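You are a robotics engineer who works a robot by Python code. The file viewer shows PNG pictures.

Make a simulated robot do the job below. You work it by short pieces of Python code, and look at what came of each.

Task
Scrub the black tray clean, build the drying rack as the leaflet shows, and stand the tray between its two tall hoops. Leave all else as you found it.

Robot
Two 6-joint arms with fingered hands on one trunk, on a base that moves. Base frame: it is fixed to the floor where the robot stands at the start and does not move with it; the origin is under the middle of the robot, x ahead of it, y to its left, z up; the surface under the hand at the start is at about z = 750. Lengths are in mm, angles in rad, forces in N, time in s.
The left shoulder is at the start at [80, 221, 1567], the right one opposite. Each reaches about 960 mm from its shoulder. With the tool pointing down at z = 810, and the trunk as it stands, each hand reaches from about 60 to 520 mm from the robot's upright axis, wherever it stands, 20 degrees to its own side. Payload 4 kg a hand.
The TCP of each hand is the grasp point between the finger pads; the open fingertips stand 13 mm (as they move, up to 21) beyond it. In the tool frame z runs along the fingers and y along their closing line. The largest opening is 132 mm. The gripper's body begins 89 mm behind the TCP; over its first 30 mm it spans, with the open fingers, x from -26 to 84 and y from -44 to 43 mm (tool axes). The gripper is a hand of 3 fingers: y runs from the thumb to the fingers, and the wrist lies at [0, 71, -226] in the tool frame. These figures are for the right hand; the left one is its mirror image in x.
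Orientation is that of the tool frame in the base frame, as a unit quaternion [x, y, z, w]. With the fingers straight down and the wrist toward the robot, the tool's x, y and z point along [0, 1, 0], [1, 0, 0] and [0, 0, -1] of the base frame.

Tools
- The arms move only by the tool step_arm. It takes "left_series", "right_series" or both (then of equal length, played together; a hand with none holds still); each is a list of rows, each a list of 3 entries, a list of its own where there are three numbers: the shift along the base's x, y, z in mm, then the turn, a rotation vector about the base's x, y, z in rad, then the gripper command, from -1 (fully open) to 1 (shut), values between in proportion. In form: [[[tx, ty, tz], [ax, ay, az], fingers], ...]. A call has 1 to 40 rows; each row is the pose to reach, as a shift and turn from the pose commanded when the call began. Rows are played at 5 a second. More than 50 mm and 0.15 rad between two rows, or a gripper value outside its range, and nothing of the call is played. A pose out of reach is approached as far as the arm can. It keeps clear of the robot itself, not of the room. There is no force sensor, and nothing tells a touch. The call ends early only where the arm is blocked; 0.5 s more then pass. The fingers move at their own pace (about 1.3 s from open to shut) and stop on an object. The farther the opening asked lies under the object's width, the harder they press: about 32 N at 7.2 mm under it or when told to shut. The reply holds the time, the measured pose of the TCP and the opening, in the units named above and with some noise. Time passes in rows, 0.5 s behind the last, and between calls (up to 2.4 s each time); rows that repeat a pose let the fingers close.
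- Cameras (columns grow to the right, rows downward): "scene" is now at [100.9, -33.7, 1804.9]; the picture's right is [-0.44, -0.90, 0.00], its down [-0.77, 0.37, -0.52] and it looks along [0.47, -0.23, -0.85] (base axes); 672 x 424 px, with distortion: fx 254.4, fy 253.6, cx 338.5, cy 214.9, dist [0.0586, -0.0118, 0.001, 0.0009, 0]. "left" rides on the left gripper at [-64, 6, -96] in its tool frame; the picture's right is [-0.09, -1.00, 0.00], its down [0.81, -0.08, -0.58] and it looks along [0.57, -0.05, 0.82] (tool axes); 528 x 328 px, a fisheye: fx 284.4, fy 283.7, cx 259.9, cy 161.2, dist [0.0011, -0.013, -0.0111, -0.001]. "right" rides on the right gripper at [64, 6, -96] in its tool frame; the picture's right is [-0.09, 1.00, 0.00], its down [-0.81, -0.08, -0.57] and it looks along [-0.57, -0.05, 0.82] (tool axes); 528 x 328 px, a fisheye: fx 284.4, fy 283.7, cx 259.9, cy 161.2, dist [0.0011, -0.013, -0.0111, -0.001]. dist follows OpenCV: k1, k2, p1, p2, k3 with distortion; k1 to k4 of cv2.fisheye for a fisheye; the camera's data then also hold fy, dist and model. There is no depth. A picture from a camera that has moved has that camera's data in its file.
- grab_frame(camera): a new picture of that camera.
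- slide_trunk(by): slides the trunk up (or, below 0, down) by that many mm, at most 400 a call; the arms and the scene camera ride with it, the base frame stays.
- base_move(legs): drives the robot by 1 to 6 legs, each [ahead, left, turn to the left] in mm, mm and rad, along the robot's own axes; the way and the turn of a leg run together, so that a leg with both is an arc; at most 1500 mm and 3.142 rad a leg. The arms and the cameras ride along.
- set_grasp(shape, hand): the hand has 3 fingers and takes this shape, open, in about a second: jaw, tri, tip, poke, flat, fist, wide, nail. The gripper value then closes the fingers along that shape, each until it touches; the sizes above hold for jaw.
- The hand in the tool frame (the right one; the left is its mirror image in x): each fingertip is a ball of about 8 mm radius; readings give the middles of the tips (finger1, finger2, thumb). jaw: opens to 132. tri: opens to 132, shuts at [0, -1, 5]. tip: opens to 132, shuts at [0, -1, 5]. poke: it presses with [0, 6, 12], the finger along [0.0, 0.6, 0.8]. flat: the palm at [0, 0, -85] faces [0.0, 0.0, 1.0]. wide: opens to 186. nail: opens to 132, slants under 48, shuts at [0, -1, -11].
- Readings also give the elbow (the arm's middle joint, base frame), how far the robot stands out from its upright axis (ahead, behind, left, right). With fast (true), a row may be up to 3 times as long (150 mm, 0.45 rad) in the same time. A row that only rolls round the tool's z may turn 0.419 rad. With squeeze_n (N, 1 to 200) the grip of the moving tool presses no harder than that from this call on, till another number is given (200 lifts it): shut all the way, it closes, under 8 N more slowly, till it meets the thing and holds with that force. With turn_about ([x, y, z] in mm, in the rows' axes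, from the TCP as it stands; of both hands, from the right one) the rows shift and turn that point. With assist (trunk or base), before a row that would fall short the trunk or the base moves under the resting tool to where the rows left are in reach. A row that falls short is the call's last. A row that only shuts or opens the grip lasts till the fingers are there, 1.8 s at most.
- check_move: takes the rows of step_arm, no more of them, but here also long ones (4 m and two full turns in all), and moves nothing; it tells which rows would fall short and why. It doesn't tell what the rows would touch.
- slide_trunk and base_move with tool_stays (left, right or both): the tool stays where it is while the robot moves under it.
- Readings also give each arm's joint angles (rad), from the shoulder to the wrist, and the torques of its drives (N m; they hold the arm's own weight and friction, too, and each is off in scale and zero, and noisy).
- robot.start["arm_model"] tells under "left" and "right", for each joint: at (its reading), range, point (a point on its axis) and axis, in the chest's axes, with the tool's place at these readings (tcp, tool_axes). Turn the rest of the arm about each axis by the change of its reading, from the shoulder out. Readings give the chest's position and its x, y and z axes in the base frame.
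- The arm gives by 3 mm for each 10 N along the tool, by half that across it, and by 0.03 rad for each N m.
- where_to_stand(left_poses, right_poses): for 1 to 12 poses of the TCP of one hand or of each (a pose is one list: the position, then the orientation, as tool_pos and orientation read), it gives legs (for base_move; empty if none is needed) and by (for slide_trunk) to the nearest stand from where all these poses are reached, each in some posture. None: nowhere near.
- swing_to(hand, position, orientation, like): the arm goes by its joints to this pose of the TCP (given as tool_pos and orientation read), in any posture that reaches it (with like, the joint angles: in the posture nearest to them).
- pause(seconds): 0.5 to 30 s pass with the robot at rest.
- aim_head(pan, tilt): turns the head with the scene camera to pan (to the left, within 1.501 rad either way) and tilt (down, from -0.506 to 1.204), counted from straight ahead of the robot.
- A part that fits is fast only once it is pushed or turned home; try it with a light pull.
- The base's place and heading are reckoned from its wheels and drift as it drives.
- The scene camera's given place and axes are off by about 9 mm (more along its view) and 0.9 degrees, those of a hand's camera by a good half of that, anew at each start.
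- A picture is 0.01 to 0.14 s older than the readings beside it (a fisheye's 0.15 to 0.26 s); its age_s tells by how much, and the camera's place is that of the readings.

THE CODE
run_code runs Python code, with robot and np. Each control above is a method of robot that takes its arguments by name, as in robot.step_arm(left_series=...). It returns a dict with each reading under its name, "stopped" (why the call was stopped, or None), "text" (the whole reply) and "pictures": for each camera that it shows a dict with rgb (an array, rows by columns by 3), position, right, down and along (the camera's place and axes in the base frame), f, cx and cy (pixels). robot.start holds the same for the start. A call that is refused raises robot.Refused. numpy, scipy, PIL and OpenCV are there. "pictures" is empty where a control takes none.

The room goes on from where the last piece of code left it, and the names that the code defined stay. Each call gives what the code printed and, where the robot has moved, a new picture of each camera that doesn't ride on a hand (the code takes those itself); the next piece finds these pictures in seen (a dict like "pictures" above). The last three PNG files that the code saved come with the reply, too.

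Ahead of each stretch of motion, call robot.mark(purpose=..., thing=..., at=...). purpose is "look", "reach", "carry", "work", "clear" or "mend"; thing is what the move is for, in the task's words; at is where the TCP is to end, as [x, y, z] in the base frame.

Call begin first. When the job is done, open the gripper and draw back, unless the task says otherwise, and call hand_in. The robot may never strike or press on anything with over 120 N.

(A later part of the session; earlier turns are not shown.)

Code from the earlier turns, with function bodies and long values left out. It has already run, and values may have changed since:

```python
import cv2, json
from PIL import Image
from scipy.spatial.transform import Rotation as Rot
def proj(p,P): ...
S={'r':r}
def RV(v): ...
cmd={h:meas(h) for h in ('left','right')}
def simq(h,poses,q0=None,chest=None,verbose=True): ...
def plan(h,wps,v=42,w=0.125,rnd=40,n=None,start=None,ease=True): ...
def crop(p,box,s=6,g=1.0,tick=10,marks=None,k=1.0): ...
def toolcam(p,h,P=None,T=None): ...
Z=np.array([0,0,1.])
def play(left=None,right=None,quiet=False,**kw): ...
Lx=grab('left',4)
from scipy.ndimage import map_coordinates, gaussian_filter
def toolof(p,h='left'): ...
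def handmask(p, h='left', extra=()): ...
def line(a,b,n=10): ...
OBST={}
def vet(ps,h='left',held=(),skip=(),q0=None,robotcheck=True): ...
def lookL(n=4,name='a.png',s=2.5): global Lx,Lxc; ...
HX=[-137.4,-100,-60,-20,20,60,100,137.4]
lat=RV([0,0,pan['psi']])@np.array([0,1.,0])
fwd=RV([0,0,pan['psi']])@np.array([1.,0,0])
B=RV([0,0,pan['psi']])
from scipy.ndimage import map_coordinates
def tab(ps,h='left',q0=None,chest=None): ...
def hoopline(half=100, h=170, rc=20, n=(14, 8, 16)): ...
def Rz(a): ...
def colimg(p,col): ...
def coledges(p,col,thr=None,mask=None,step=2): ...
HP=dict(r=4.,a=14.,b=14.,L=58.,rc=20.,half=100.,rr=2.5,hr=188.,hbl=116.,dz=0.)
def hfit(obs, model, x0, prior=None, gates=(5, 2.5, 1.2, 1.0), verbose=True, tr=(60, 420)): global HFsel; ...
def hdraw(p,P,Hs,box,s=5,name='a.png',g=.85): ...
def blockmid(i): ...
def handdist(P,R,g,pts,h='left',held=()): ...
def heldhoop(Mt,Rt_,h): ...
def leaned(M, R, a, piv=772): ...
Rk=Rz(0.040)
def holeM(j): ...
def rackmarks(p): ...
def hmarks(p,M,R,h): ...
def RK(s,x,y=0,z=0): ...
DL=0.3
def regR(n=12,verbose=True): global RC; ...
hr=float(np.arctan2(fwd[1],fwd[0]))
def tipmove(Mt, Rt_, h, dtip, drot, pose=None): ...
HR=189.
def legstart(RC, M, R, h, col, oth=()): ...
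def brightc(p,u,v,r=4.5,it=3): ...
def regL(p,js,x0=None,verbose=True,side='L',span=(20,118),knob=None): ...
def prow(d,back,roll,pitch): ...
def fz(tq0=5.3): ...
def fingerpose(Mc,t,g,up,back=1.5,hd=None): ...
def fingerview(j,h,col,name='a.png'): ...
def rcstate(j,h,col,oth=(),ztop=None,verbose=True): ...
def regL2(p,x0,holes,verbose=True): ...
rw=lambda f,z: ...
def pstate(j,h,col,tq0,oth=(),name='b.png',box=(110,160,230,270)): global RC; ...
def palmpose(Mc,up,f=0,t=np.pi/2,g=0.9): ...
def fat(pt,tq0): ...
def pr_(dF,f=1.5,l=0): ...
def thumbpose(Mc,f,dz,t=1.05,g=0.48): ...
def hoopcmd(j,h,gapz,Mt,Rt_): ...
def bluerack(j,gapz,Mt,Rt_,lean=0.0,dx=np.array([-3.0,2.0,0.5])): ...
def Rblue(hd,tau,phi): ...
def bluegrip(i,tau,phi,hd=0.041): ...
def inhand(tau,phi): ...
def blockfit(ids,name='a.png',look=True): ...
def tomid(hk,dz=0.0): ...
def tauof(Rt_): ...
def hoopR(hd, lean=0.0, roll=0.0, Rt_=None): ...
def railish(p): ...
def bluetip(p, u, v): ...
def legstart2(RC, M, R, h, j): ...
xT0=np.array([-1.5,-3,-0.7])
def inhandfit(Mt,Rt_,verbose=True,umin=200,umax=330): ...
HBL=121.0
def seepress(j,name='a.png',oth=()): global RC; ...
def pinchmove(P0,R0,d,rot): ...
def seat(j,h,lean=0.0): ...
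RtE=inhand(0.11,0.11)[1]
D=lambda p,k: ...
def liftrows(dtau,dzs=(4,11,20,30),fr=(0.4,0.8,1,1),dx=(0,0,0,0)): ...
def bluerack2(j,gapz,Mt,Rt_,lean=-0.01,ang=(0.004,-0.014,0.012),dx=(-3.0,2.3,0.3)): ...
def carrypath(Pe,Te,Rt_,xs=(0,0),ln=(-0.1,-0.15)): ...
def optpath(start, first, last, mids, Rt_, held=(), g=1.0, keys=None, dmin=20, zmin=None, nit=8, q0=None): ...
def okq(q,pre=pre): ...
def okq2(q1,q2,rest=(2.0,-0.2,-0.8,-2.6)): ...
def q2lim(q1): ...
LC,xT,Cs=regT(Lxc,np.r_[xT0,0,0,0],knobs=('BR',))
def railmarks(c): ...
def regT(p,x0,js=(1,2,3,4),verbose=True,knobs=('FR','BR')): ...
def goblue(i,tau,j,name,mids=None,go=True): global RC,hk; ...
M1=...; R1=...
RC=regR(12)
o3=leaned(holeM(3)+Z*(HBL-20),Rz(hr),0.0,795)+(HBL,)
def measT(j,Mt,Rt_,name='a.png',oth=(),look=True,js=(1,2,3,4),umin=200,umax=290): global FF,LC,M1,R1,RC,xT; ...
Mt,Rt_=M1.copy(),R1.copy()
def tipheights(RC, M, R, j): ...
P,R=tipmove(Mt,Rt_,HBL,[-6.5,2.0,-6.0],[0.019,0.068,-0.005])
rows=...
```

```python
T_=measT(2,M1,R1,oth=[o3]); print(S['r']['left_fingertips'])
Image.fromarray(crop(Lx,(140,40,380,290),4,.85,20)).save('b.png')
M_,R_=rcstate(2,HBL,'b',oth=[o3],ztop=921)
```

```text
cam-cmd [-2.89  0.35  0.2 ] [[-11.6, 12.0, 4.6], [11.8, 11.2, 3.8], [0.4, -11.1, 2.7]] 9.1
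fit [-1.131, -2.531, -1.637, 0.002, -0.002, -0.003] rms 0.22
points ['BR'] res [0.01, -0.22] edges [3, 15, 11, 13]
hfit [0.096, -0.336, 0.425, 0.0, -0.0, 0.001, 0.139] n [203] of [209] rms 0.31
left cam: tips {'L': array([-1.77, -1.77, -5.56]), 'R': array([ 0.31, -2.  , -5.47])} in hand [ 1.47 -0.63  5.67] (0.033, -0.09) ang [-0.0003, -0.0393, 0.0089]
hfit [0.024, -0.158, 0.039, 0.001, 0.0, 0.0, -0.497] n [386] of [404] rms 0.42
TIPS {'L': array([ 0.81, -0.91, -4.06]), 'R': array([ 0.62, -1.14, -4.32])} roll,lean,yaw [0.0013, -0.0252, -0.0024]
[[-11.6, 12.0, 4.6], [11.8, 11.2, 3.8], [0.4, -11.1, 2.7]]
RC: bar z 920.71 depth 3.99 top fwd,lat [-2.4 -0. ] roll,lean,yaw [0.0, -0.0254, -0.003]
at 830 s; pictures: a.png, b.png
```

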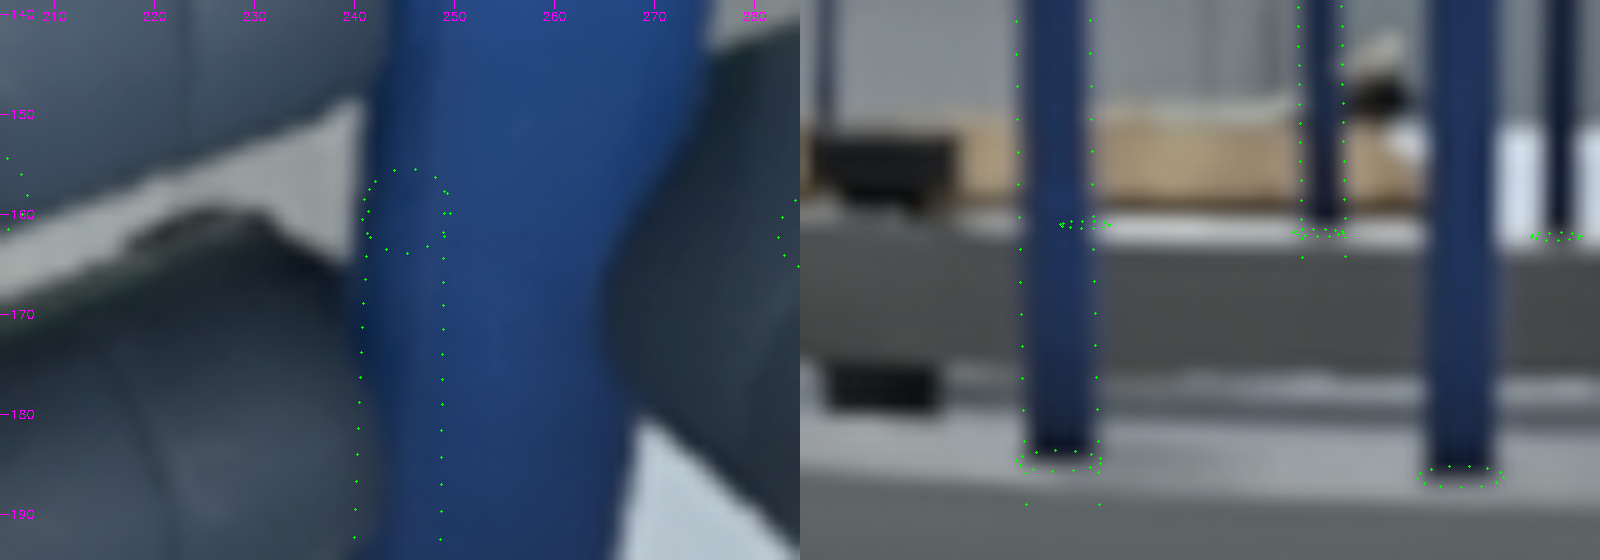

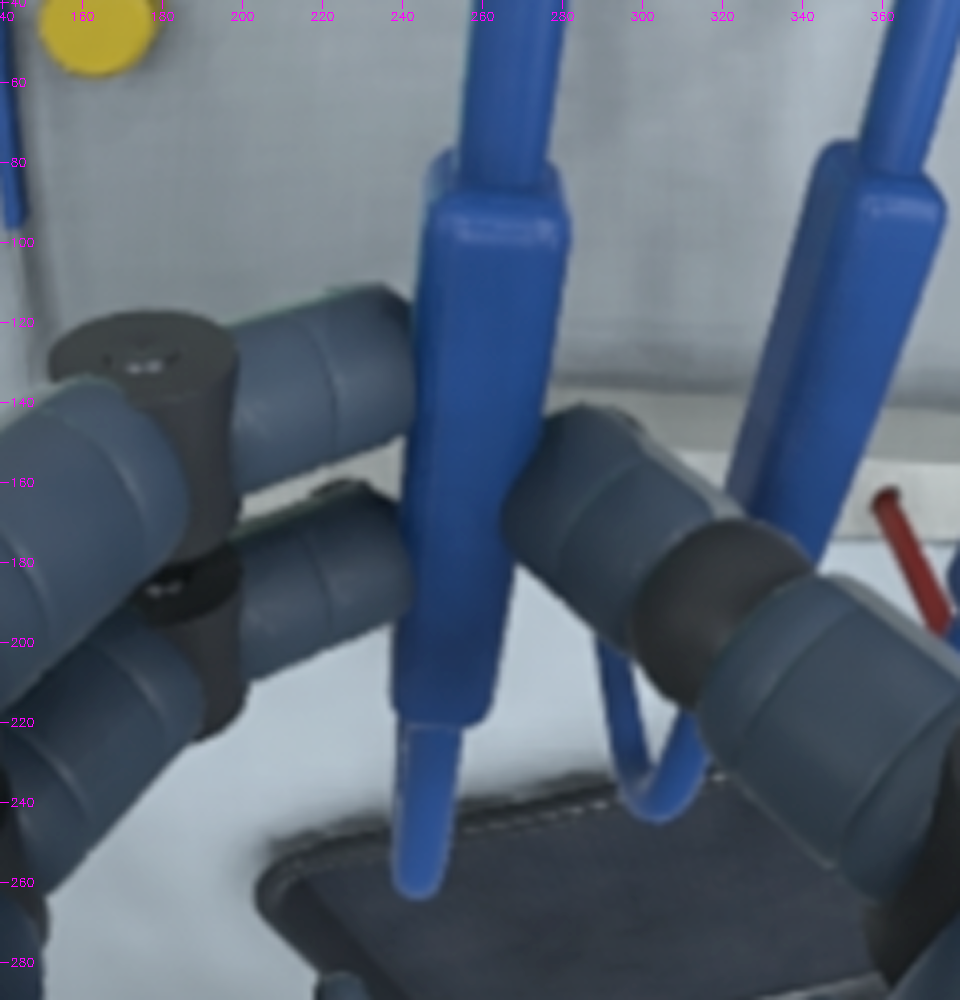

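```python
P0,R0=cmd['left'][0].copy(),cmd['left'][1].copy()
rows=[pinchmove(P0,R0,[f,0,-dz],[0,0,0])+(1.0,) for f,dz in ((0.4,5),(0.8,10.5),(1.0,15),(1.0,18),(1.0,20))]
play(left=rows); seepress(2); M_,R_=rcstate(2,HBL,'b',oth=[o3])
```

```text
left t 834.2 pos [767.3 127.5 909.2] err [-3.65  1.12  3.09] rot [-0.011, 0.005, 0.002] gap 9.5 q [-0.23 -0.49  0.    1.87 -0.26 -0.62 -2.64] tq [ 0.17 -0.94  0.55  3.   -0.08  0.09 -0.1 ]
cam-cmd [-1.56  0.02  2.41] [[-12.0, 11.3, 4.7], [11.8, 11.2, 3.8], [0.4, -11.1, 2.7]] 9.5
F 6.2
RC: bar z 904.42 depth 20.28 top fwd,lat [-0.99 -0.03] roll,lean,yaw [-0.0, -0.0137, -0.0029]
at 834 s; pictures: scene, a.png
```

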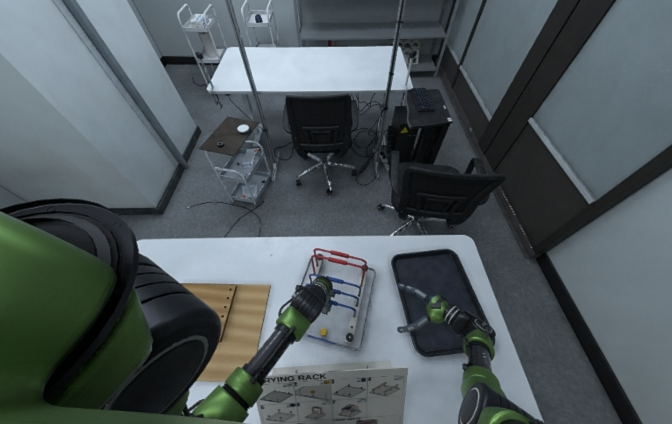

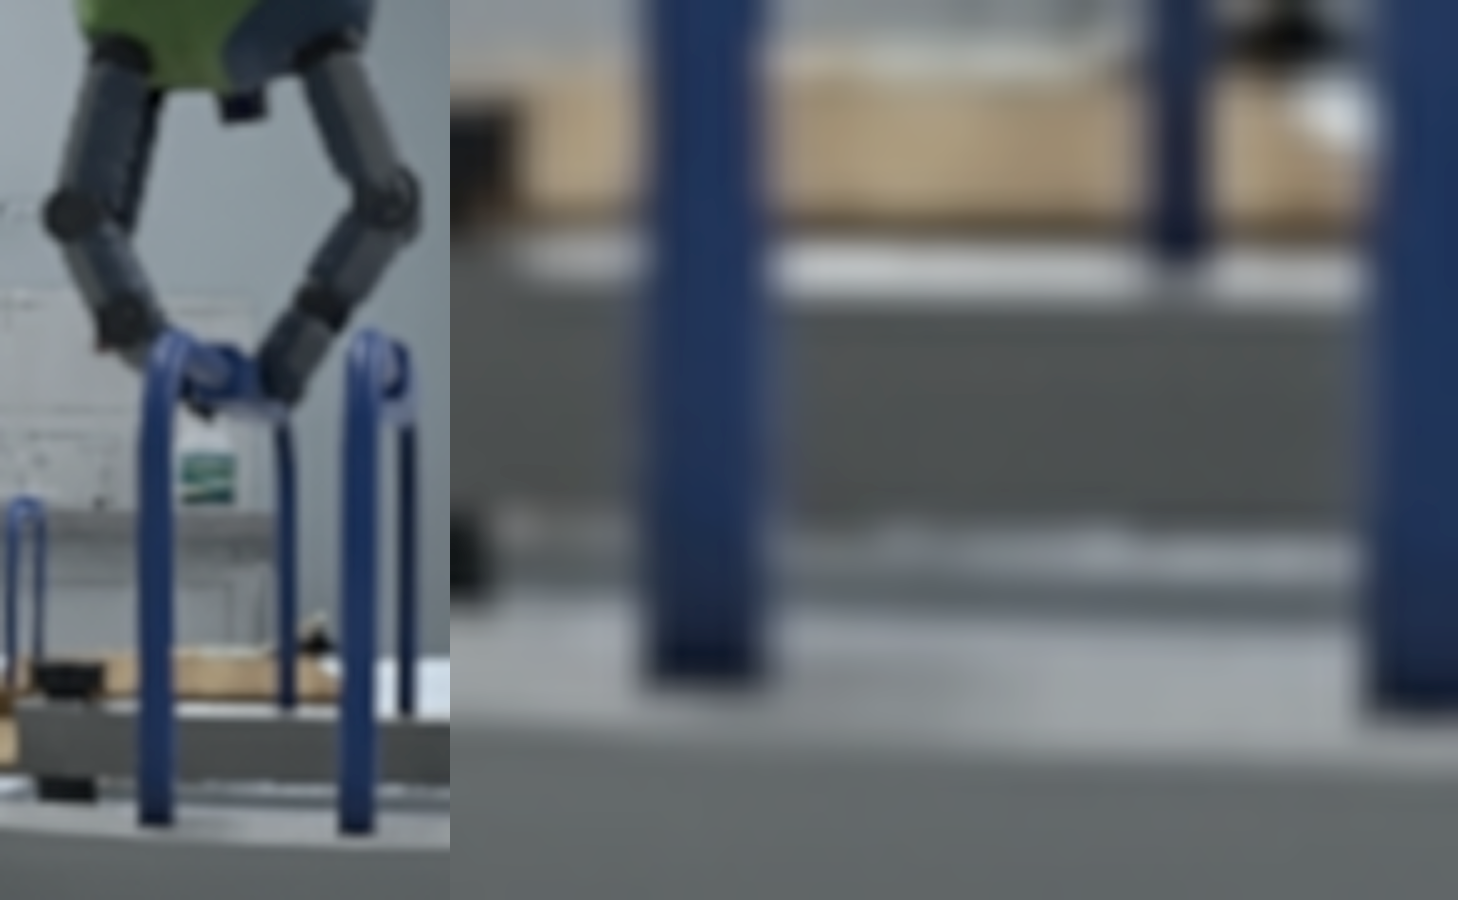

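```python
OBST['rack2']=seat(2,HBL,-0.014)
Pg=bluegrip(0,0.1,0.1)[0]
goblue(0,0.1,2,'fourth blue hoop',mids=[((783,200,947),hoopR(-3.0,-0.08,-0.09,RtE)),((803,280,947),hoopR(-2.6,-0.12,-0.03,RtE)),((808,360,945),hoopR(-2.08,-0.06,0,RtE)),((785,442,945),hoopR(-1.48,0.0,0,RtE)),((Pg[0]+86,528,940),hoopR(-0.8,0.0,0,RtE))])
```

```text
left rows 29 worst err 0.0 max jump 0.11 end [ 1.29  0.14  0.    1.26 -0.71 -1.8  -0.96] min [-0.24 -0.51  0.    1.26 -0.81 -1.81 -2.73] max [ 1.29  0.14  0.    1.99 -0.26 -0.63 -0.96]
  leaf 98 arms 238 {'rack4': (34, 0)} left hand would fall short: row 10, 11, 12, 13, 14, 15, 16, 17, 18, 19, 20, 21, 22, 23, 24, 25, 26, 27, 28, 29 (row 10: the arm would meet the robot's body; short by 6.0 mm and 0.035 rad; another posture of the arm reaches the las
29 False [np.float64(11.9), np.float64(18.9), np.float64(7.1)] [np.float64(2.4), np.float64(8.5), np.float64(18.9)]
1 [771 126 909] 4.53 [-0.24 -0.48  1.86 -0.28 -0.63 -2.63] 102
2 [772 130 921] 4.53 [-0.23 -0.49  1.9  -0.27 -0.66 -2.66] 110
3 [775 146 937] 4.53 [-0.19 -0.51  1.96 -0.26 -0.71 -2.73] 120
4 [777 158 939] 4.61 [-0.16 -0.51  1.97 -0.29 -0.74 -2.67] 122
5 [780 180 943] -1.54 [-0.1  -0.5   1.98 -0.34 -0.8  -2.59] 126
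6 [785 205 946] -1.41 [-0.01 -0.5   1.99 -0.36 -0.84 -2.54] 127
7 [791 230 947] -1.27 [ 0.1  -0.48  1.99 -0.36 -0.87 -2.51] 125
8 [797 257 947] -1.13 [ 0.21 -0.47  1.98 -0.35 -0.88 -2.49] 122
9 [802 282 947] -1.0 [ 0.29 -0.45  1.97 -0.37 -0.9  -2.43] 119
10 [804 304 946] -0.86 [ 0.36 -0.44  1.96 -0.42 -0.92 -2.34] 116
11 [806 325 946] -0.72 [ 0.41 -0.42  1.94 -0.48 -0.95 -2.23] 114
12 [806 346 945] -0.59 [ 0.45 -0.41  1.93 -0.55 -0.98 -2.12] 111
13 [804 366 945] -0.45 [ 0.48 -0.39  1.92 -0.61 -1.02 -2.02] 108
14 [801 385 945] -0.31 [ 0.52 -0.38  1.9  -0.66 -1.08 -1.92] 106
15 [796 404 945] -0.18 [ 0.55 -0.35  1.88 -0.71 -1.14 -1.82] 104
16 [790 423 945] -0.04 [ 0.59 -0.33  1.86 -0.75 -1.2  -1.74] 101
17 [782 441 945] 0.1 [ 0.63 -0.31  1.84 -0.78 -1.27 -1.67] 100
18 [773 459 944] 0.24 [ 0.68 -0.28  1.81 -0.8  -1.33 -1.6 ] 99
19 [762 476 943] 0.37 [ 0.73 -0.26  1.79 -0.81 -1.39 -1.54] 98
20 [750 494 942] 0.51 [ 0.79 -0.23  1.76 -0.81 -1.45 -1.49] 98
21 [738 511 941] 0.65 [ 0.85 -0.19  1.73 -0.81 -1.51 -1.43] 99
22 [726 528 939] 0.79 [ 0.91 -0.16  1.7  -0.81 -1.56 -1.38] 101
23 [713 544 938] 0.92 [ 0.97 -0.12  1.65 -0.81 -1.61 -1.33] 103
24 [700 560 935] 1.06 [ 1.04 -0.08  1.61 -0.8  -1.67 -1.27] 107
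25 [687 576 933] 1.2 [ 1.1  -0.04  1.56 -0.79 -1.71 -1.21] 112
26 [674 592 931] 1.34 [ 1.16  0.01  1.5  -0.77 -1.76 -1.15] 120
27 [660 608 927] 1.47 [ 1.22  0.06  1.43 -0.75 -1.8  -1.08] 126
28 [650 621 918] 1.58 [ 1.27  0.11  1.34 -0.72 -1.81 -1.01] 133
29 [647 628 905] 1.63 [ 1.29  0.14  1.26 -0.71 -1.8  -0.96] 138
at 834 s; pictures: scene
```

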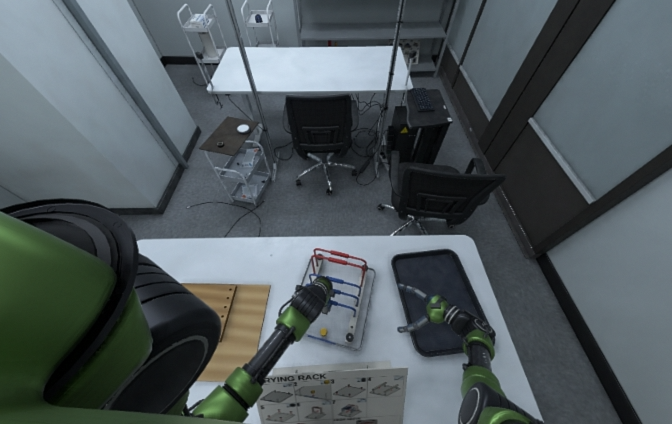

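```python
goblue(0,0.1,2,'fourth blue hoop',mids=[((787,200,947),hoopR(-3.0,-0.1,-0.09,RtE)),((812,280,946),hoopR(-2.6,-0.17,-0.05,RtE)),((815,360,944),hoopR(-2.08,-0.09,-0.02,RtE)),((790,442,944),hoopR(-1.48,0.0,0,RtE)),((Pg[0]+88,528,940),hoopR(-0.8,0.0,0,RtE))])
```

```text
left rows 29 worst err 0.0 max jump 0.11 end [ 1.29  0.14  0.    1.26 -0.71 -1.8  -0.96] min [-0.24 -0.51  0.    1.26 -0.82 -1.81 -2.73] max [ 1.29  0.14  0.    1.98 -0.26 -0.63 -0.96]
  leaf 98 arms 238 {'rack4': (34, 0)} every row is in reach
29 True [np.float64(11.9), np.float64(18.9), np.float64(7.1)] [np.float64(2.4), np.float64(8.5), np.float64(18.9)]
left t 841.3 pos [644.3 629.2 904.6] err [-2.74  1.11  0.04] rot [0.009, -0.007, 0.004] gap 18.4 q [ 1.3   0.12  0.    1.29 -0.71 -1.79 -0.96] tq [ 0.23  8.21  0.62  4.92 -0.72 -0.13 -0.07]
cam-cmd [-2.74  0.94 -0.09] [[-12.1, 16.6, 5.1], [11.9, 15.7, 5.3], [0.1, -16.9, 4.5]] 18.4
hfit [-1.778, 1.584, -2.337, 0.025, 0.003, 0.003, 0.114, 0.017] n [242] of [308] rms 0.5
sleeve [640.89 633.94 877.24] in tool [ 2.14 -0.54 27.78]
  tip rel sleeve [ 18.94 -15.79  20.08]
  tip rel sleeve [17.84  8.14 21.91]
  tip rel sleeve [-14.51  -4.14  24.21]
[ -2.56   4.44 -22.46]
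fit [0.015, 0.244, 0.006, -0.0, 0.0, -0.001] rms 0.33
at 841 s; pictures: scene, a.png, b.png
```

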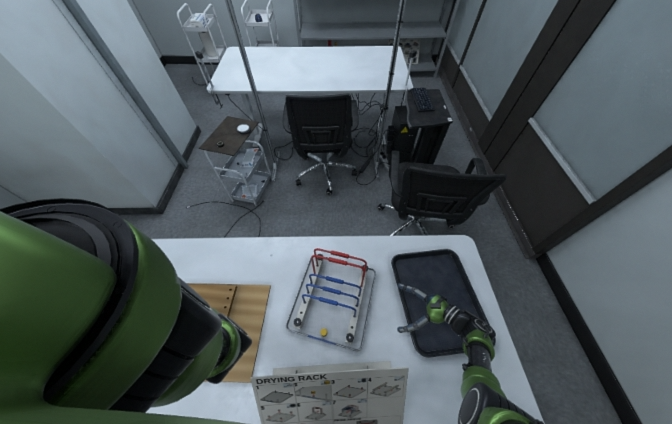

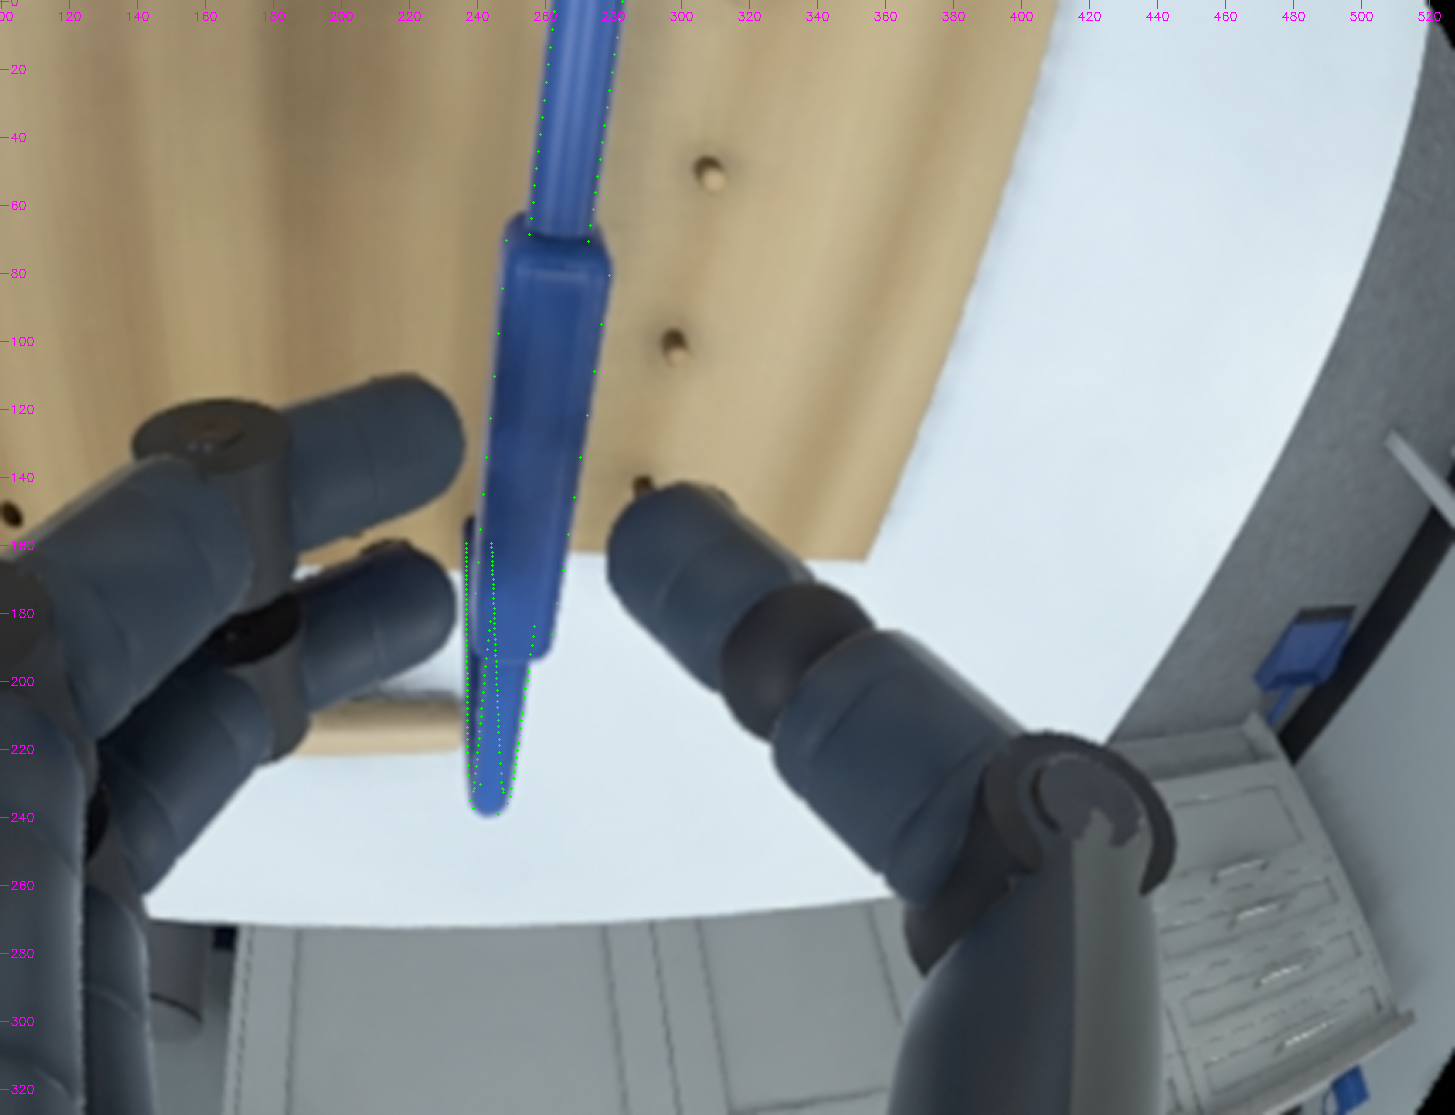

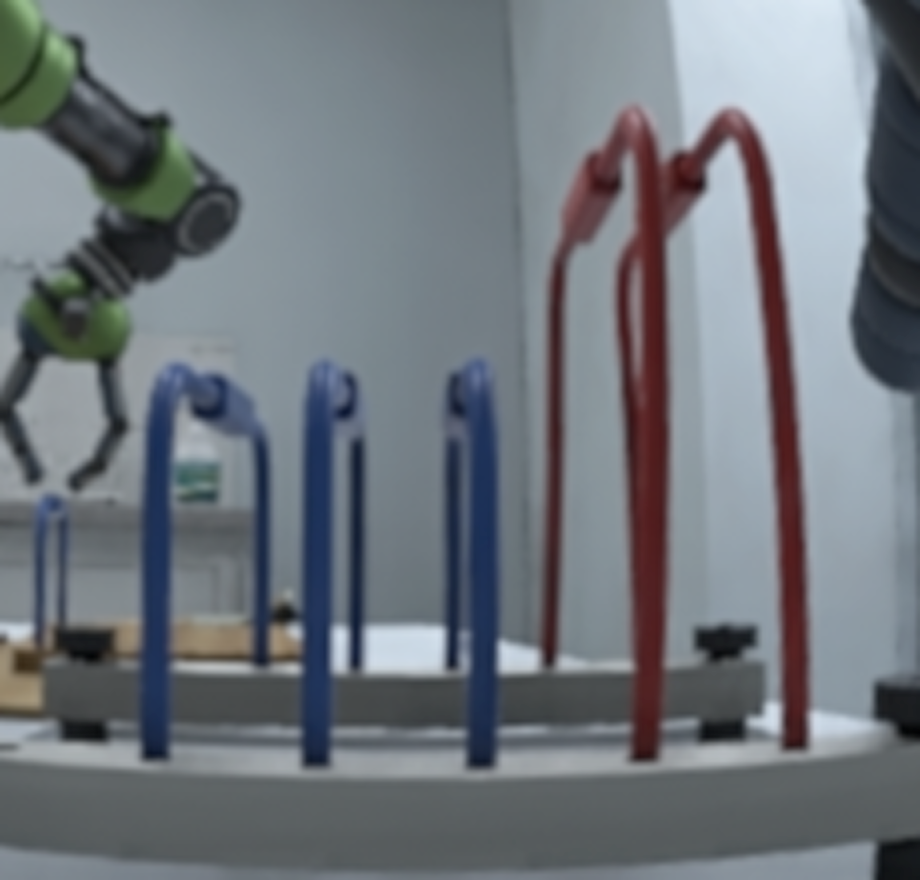

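```python
def blockfit1(i,name='a.png',look=True):
    if look: lookL(6,None)
    p=Lxc; e=coledges(p,'b',mask=handmask(Lx)); e=e[(e[:,0]>200)&(e[:,0]<320)]; M0=blockmid(i); xp=np.array([2.5,-1.2,1.5,-0.008,0.009,0.008,0.05,0])
    def m(x):
        Q=RV(x[3:6]); M,R=leaned(M0,Rk,x[7]); return HP,[(M0+Q@(M-M0)+x[:3],Q@R,(101.,x[6]),'b')]
    x=hfit([(p,e,'b')],m,xp,prior=lambda x:(x-xp)*np.array([.3,.3,3,1000,1000,300,10,30]),gates=(8,5,3,1.5,1.0))
    M,R=m(x)[1][0][:2]; Pt,Tt=toolof(p); print('sleeve',M,'in tool',(M-Pt)@Tt)
    for t in S['r']['left_fingertips']: print('  tip rel sleeve',(Pt+Tt@np.array(t)-M)@R)
    if name: hdraw(p,HP,[(M,R,101.,'b')],(150,0,380,280),4,name)
    return M,R,(M-Pt)@Tt,Tt.T@R
hk=blockfit1(0,look=False); print(tomid(hk),tauof(hk[3]))
for j,h,c in ((2,HBL,'b'),(3,HBL,'b'),(4,HBL,'b'),(5,HR,'r'),(6,HR,'r')): rcstate(j,h,c)
```

```text
hfit [0.352, -0.272, 1.505, -0.008, 0.009, 0.008, -0.05, 0.004] n [237] of [251] rms 0.48
sleeve [641.57 632.02 881.1 ] in tool [ 0.61 -0.34 23.7 ]
  tip rel sleeve [ 18.45 -14.53  15.6 ]
  tip rel sleeve [17.46  9.33 18.21]
  tip rel sleeve [-14.93  -2.9   20.3 ]
[ -1.88   2.52 -18.6 ] (0.082, -0.115)
RC: bar z 904.27 depth 20.43 top fwd,lat [0.22 0.03] roll,lean,yaw [-0.0, -0.0012, -0.0048]
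RC: bar z 904.66 depth 20.04 top fwd,lat [ 0.09 -0.  ] roll,lean,yaw [-0.0, -0.0012, -0.0031]
RC: bar z 904.64 depth 20.06 top fwd,lat [0.88 0.01] roll,lean,yaw [-0.0, 0.0013, -0.0046]
RC: bar z 974.85 depth 17.85 top fwd,lat [ 6.53 -0.01] roll,lean,yaw [-0.0, 0.0332, -0.0017]
RC: bar z 974.9 depth 17.8 top fwd,lat [-4.93  0.01] roll,lean,yaw [0.0, -0.0326, -0.0021]
at 841 s; pictures: a.png
```

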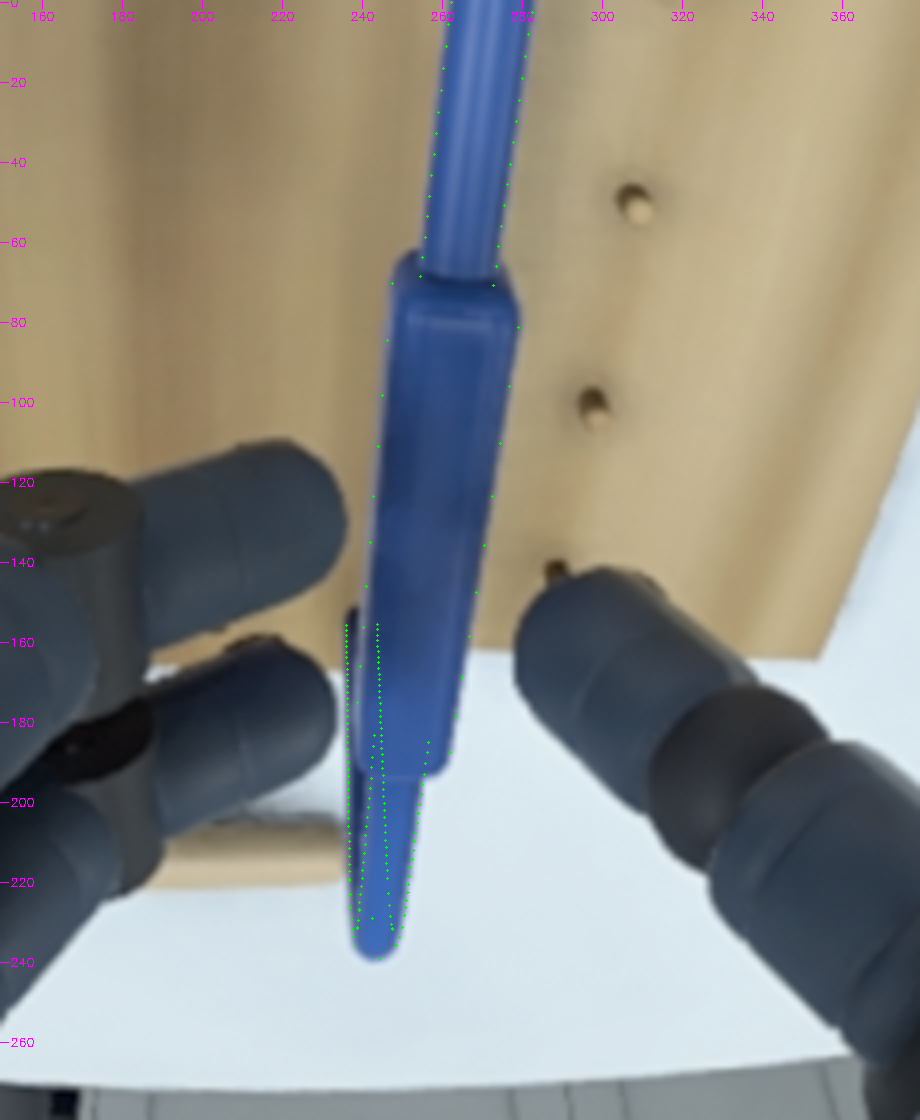

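```python
d=tomid(hk,-0.5); P=cmd['left'][0]+d+np.array([0.5,0.5,0]); R=cmd['left'][1]
robot.mark(purpose='reach',thing='fourth blue hoop',at=[float(x) for x in P])
play(left=plan('left',[(P,R)],v=9)+[(P,R,1.0)],squeeze_n=9)
hk=blockfit1(0,'b.png'); tm=tomid(hk); print(tm,tauof(hk[3]))
if np.abs(tm).max()<2.4:
    Mt,Rt_=hk[2],hk[3]; OBST.pop('hoop0')
    rows=liftrows(0.0,dzs=(5,14,23,31),dx=(0,0,0,1)); 
    robot.mark(purpose='carry',thing='fourth blue hoop',at=[float(x) for x in bluerack2(1,-20,Mt,Rt_)[0]])
    play(left=rows); lookL(8,None); c=toolcam(Lx,'left',np.zeros(3),np.eye(3)); eL=coledges(c,'b',mask=handmask(Lx)); eL=eL[(eL[:,0]>200)&(eL[:,0]<320)]
    x=hfit([(c,eL,'b')],lambda x:(HP,[(Mt+x[:3],Rt_@RV(x[3:6]),(HBL,x[6]),'b')]),np.r_[np.zeros(6),.13],prior=lambda x:np.r_[x[:3]*.5,x[3:6]*np.array([200,20,10]),(x[6]-.13)*10],gates=(6,3,1.5,1.0))
    M1,R1=Mt+x[:3],Rt_@RV(x[3:6]); print(M1,tauof(R1)); hdraw(c,HP,[(M1,R1,HBL,'b')],(150,0,380,280),4,'a.png')
```

```text
left t 843.5 pos [642.3 633.  884.2] err [-3.37  1.89 -1.26] rot [0.009, -0.007, 0.004] gap 12.5 q [ 1.31  0.15  0.    1.2  -0.7  -1.73 -0.93] tq [ 0.11  8.51  0.63  4.79 -0.69 -0.23 -0.04]
cam-cmd [-1.76  1.88 -1.21] [[-12.0, 13.2, 4.9], [12.1, 12.3, 4.4], [-0.6, -12.8, 3.1]] 12.5
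hfit [1.74, -1.0, 1.112, -0.008, 0.009, 0.006, 0.052, 0.005] n [209] of [209] rms 0.32
sleeve [643.09 631.3  880.71] in tool [-2.02 -0.59  3.42]
  tip rel sleeve [13.67 -9.56 -3.68]
  tip rel sleeve [12.71 14.31 -0.35]
  tip rel sleeve [-12.15   1.22   1.42]
[-0.43 -1.81  0.32] (0.078, -0.115)
left t 844.8 pos [643.2 633.7 916.5] err [-3.47  2.59  0.04] rot [0.012, -0.007, 0.001] gap 12.4 q [ 1.31  0.13  0.    1.32 -0.72 -1.81 -0.99] tq [ 0.01  8.22  0.58  5.21 -0.76 -0.27 -0.07]
cam-cmd [-1.59  2.49 -0.66] [[-12.0, 13.2, 4.9], [12.1, 12.3, 4.4], [-0.6, -12.8, 3.1]] 12.4
hfit [0.049, 0.085, -0.832, 0.001, 0.044, 0.0, 0.064] n [210] of [210] rms 0.18
[-1.97 -0.5   2.59] (0.033, -0.113)
at 845 s; pictures: scene, b.png, a.png
```

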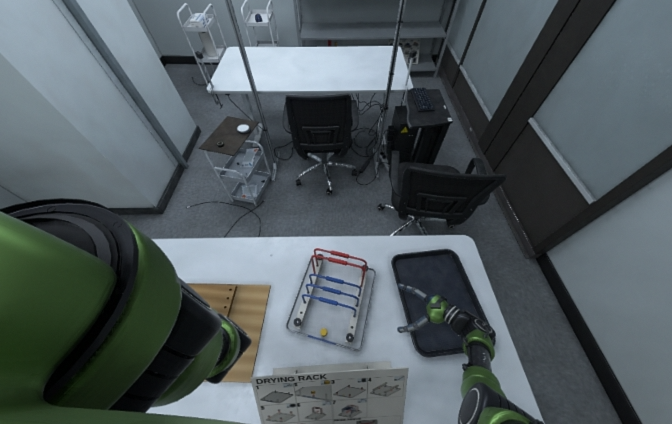

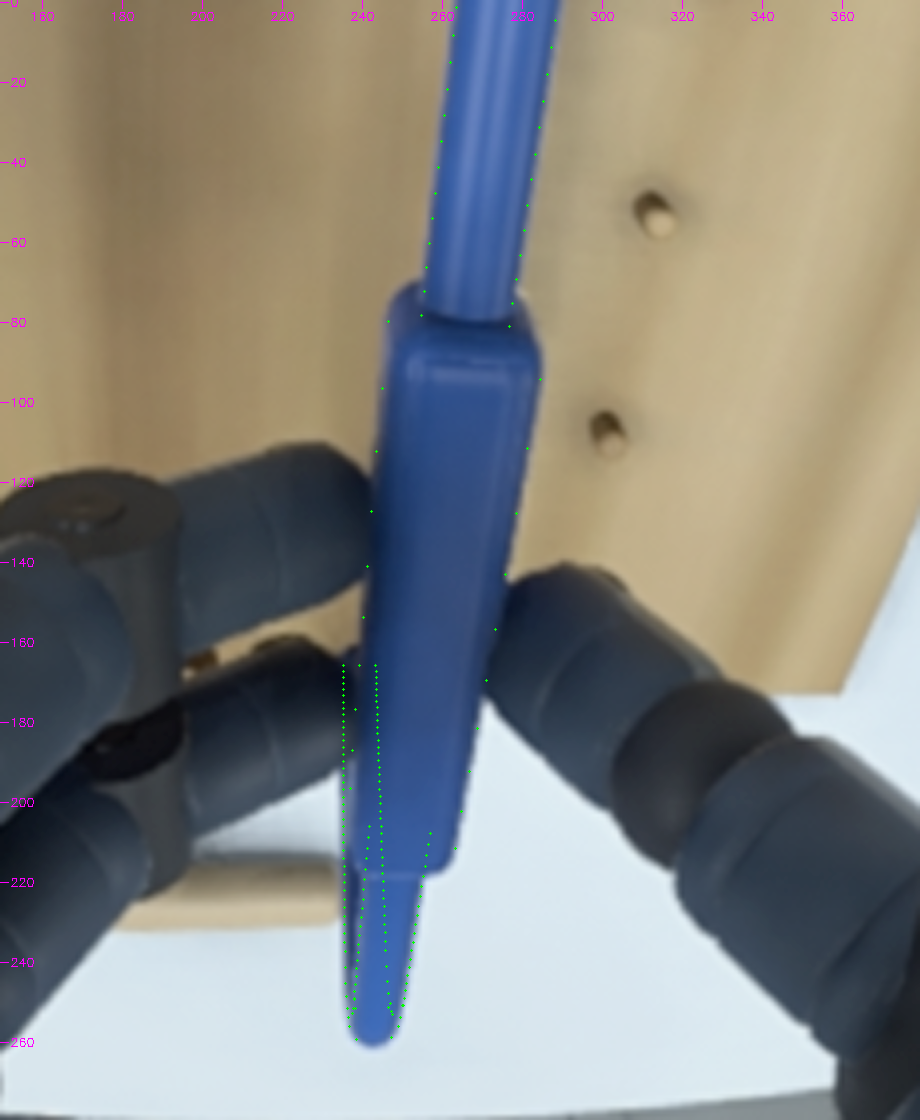

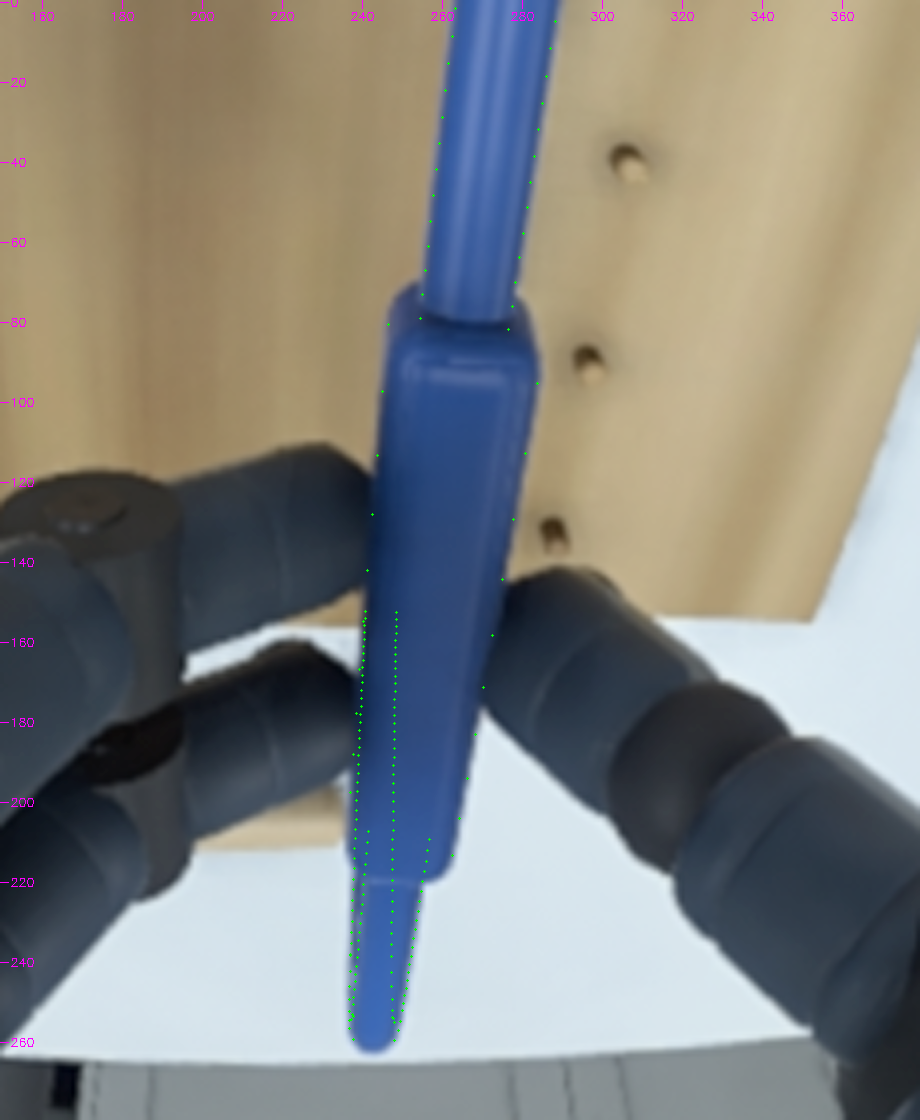

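```python
Mt,Rt_=M1.copy(),R1.copy(); held=heldhoop(Mt,Rt_,HBL); OBST['rack2']=seat(2,HBL,0); OBST['rack4']=seat(4,HBL,0)
Pe,Te=bluerack2(1,10,Mt,Rt_,dx=(-2.0,2.0,0.0)); P0,R0=cmd['left']; print(Pe)
wps,mm=optpath((P0,R0),[(P0+[34,-42,14],Rz(-0.1)@R0),((745,515,945),hoopR(-0.8,0.05,0,Rt_))],[(Pe-fwd*3+Z*20+lat*30,RV(fwd*0.05)@Te),(Pe,Te)],[(780,450,958,-1.49,-0.06,-0.04),(775,385,972,-2.14,-.2,-.22),(745,305,985,-2.75,-.27,-.28)],Rt_,held,zmin=829,dmin=24,keys=['rack2','rack3','rack5','postFL'],nit=7)
ps=plan('left',wps,v=42,w=0.135,rnd=40)
tab(ps[10:],q0=simq('left',ps[:10])[-1]); ok=vet(ps,'left',held); d4=min(handdist(*p,OBST['rack2'],'left',held)-4 for p in ps); print(ok,d4)
```

```text
[728.77 131.58 937.45]
opt 13.3 58 s
[[777.92 449.94 958.03  -1.49  -0.06  -0.06]
 [773.93 384.09 971.97  -2.14  -0.19  -0.22]
 [743.05 300.69 988.43  -2.76  -0.26  -0.28]]
left rows 10 worst err 0.0 max jump 0.09 end [ 0.79 -0.22  0.    1.81 -0.73 -1.46 -1.61] min [ 0.79 -0.22  0.    1.37 -0.78 -1.86 -1.61] max [ 1.24  0.1   0.    1.81 -0.72 -1.46 -0.99]
1 [768 469 954] 0.3 [ 0.77 -0.24  1.84 -0.69 -1.41 -1.71] 106
2 [772 456 957] 0.17 [ 0.75 -0.26  1.86 -0.66 -1.37 -1.82] 107
3 [775 444 959] 0.04 [ 0.73 -0.27  1.89 -0.62 -1.33 -1.93] 108
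4 [776 431 962] -0.09 [ 0.71 -0.28  1.91 -0.58 -1.31 -2.04] 109
5 [776 418 965] -0.21 [ 0.68 -0.29  1.93 -0.54 -1.3  -2.15] 111
6 [775 405 967] -0.33 [ 0.65 -0.3   1.94 -0.5  -1.29 -2.26] 112
7 [773 392 970] -0.46 [ 0.61 -0.31  1.96 -0.46 -1.29 -2.37] 114
8 [770 377 973] -0.58 [ 0.57 -0.33  1.99 -0.43 -1.29 -2.46] 115
9 [765 361 977] -0.71 [ 0.52 -0.35  2.01 -0.4  -1.28 -2.55] 118
10 [759 343 980] -0.83 [ 0.46 -0.38  2.04 -0.38 -1.28 -2.62] 121
11 [752 325 983] -0.96 [ 0.39 -0.41  2.07 -0.35 -1.27 -2.69] 126
12 [747 305 984] -1.09 [ 0.31 -0.45  2.1  -0.33 -1.25 -2.74] 131
13 [742 281 983] -1.23 [ 0.22 -0.49  2.12 -0.3  -1.2  -2.77] 138
14 [739 255 978] -1.35 [ 0.14 -0.53  2.13 -0.27 -1.11 -2.77] 136
15 [737 228 972] -1.47 [ 0.04 -0.58  2.13 -0.25 -1.   -2.76] 126
16 [735 201 966] 4.7 [-0.05 -0.61  2.12 -0.23 -0.89 -2.74] 118
17 [732 172 959] 4.59 [-0.16 -0.63  2.09 -0.24 -0.77 -2.71] 110
18 [730 143 945] 4.54 [-0.27 -0.61  2.04 -0.28 -0.7  -2.6 ] 104
19 [729 132 937] 4.54 [-0.32 -0.6   2.01 -0.31 -0.69 -2.53] 101
left rows 29 worst err 0.0 max jump 0.11 end [-0.32 -0.6   0.    2.01 -0.31 -0.69 -2.53] min [-0.32 -0.63  0.    1.37 -0.78 -1.86 -2.77] max [ 1.24  0.1   0.    2.13 -0.23 -0.69 -0.99]
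  leaf 101 arms 240 {'postFL': (16, 28), 'postFR': (19, 28), 'railL': (7, 28), 'railR': (6, 28), 'rack2': (18, 21)} left hand would fall short: row 22 (row 22: the arm would meet the robot's body; short by 13.0 mm and 0.087 rad; another posture of the arm reaches the last pose; with assist the robot looks for a place from which the rows are in 
False 18.83008136790104
at 845 s; pictures: scene
```

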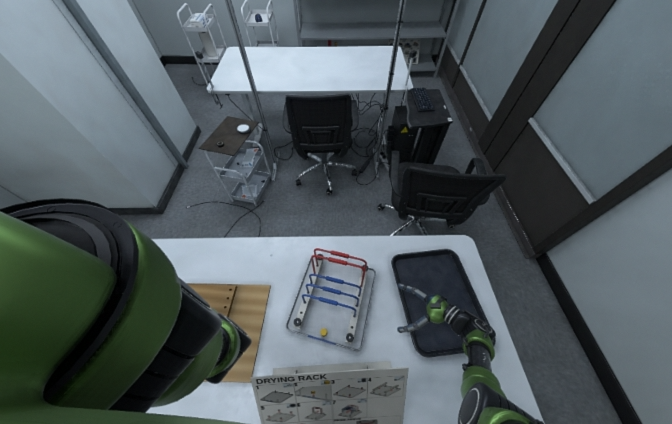

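```python
mm2=mm.copy(); mm2[1,4]-=0.015; mm2[2,4]-=0.035; mm2[2,5]-=0.02
wps=wps[:2]+[(m[:3],hoopR(m[3],m[4],m[5],Rt_),1.0) for m in mm2]+wps[-2:]
ps=plan('left',wps,v=42,w=0.135,rnd=40)
ok=vet(ps,'left',held); d4=min(handdist(*p,OBST['rack2'],'left',held)-4 for p in ps); zt=[round(min((p[0]+p[1]@h[1])[2] for h in held[1:3])) for p in ps]; print(ok,d4,zt)
if ok and d4>15:
    robot.mark(purpose='carry',thing='fourth blue hoop',at=[float(x) for x in Pe]); play(left=ps)
    lookL(8,'c.png',2.4); RC=regR(12); o2=leaned(holeM(2)+Z*(HBL-20),Rz(hr),0.0,795)+(HBL,)
    Image.fromarray(np.ascontiguousarray(crop(RC,(170,20,370,220),5,.85,0)[::-1,::-1])).save('b.png')
    T_=measT(1,Mt,Rt_,look=False,oth=[o2]); print(tipheights(RC,*FF,1))
```

```text
left rows 29 worst err 0.0 max jump 0.12 end [-0.32 -0.6   0.    2.01 -0.31 -0.69 -2.53] min [-0.32 -0.62  0.    1.37 -0.78 -1.86 -2.78] max [ 1.24  0.1   0.    2.13 -0.23 -0.69 -0.99]
  leaf 101 arms 240 {'postFL': (16, 28), 'postFR': (19, 28), 'railL': (7, 28), 'railR': (6, 28), 'rack2': (20, 21)} every row is in reach
True 20.74117225075086 [797, 805, 809, 812, 815, 818, 820, 821, 823, 824, 825, 826, 827, 828, 829, 830, 831, 833, 836, 839, 842, 843, 843, 840, 836, 833, 829, 819, 813]
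left t 851.2 pos [724.1 134.3 936.6] err [-4.67  2.72 -0.85] rot [-0.003, 0.004, 0.004] gap 11.7 q [-0.31 -0.61  0.    2.02 -0.31 -0.69 -2.53] tq [-0.58 -1.02  0.62  5.38 -0.21  0.59 -0.01]
cam-cmd [-2.51  1.14 -0.07] [[-12.0, 13.2, 4.9], [12.1, 12.3, 4.4], [-0.2, -13.3, 3.9]] 11.7
fit [0.001, -0.021, -0.02, -0.0, -0.0, -0.0] rms 0.3
fit [-1.311, -1.454, -1.165, 0.003, -0.004, -0.005] rms 0.2
points [] res [] edges [7, 15, 9, 5, 13, 3]
hfit [0.538, -0.42, 1.721, -0.0, 0.007, -0.002, 0.21] n [207] of [208] rms 0.32
left cam: tips {'L': array([-4.6 , -1.15,  5.82]), 'R': array([-3.46, -1.37,  8.06])} in hand [-1.44 -0.92  4.31] (0.034, -0.098) ang [-0.0112, -0.0239, 0.0043]
hfit [0.87, -2.233, -0.544, -0.004, -0.001, 0.0, -0.346] n [447] of [467] rms 0.38
TIPS {'L': array([-4.38,  0.51,  7.3 ]), 'R': array([-4.82,  0.3 , 10.28])} roll,lean,yaw [-0.0149, -0.0037, -0.0037]
{'L': 4.2, 'R': 7.9}
at 851 s; pictures: scene, c.png, b.png, a.png
```

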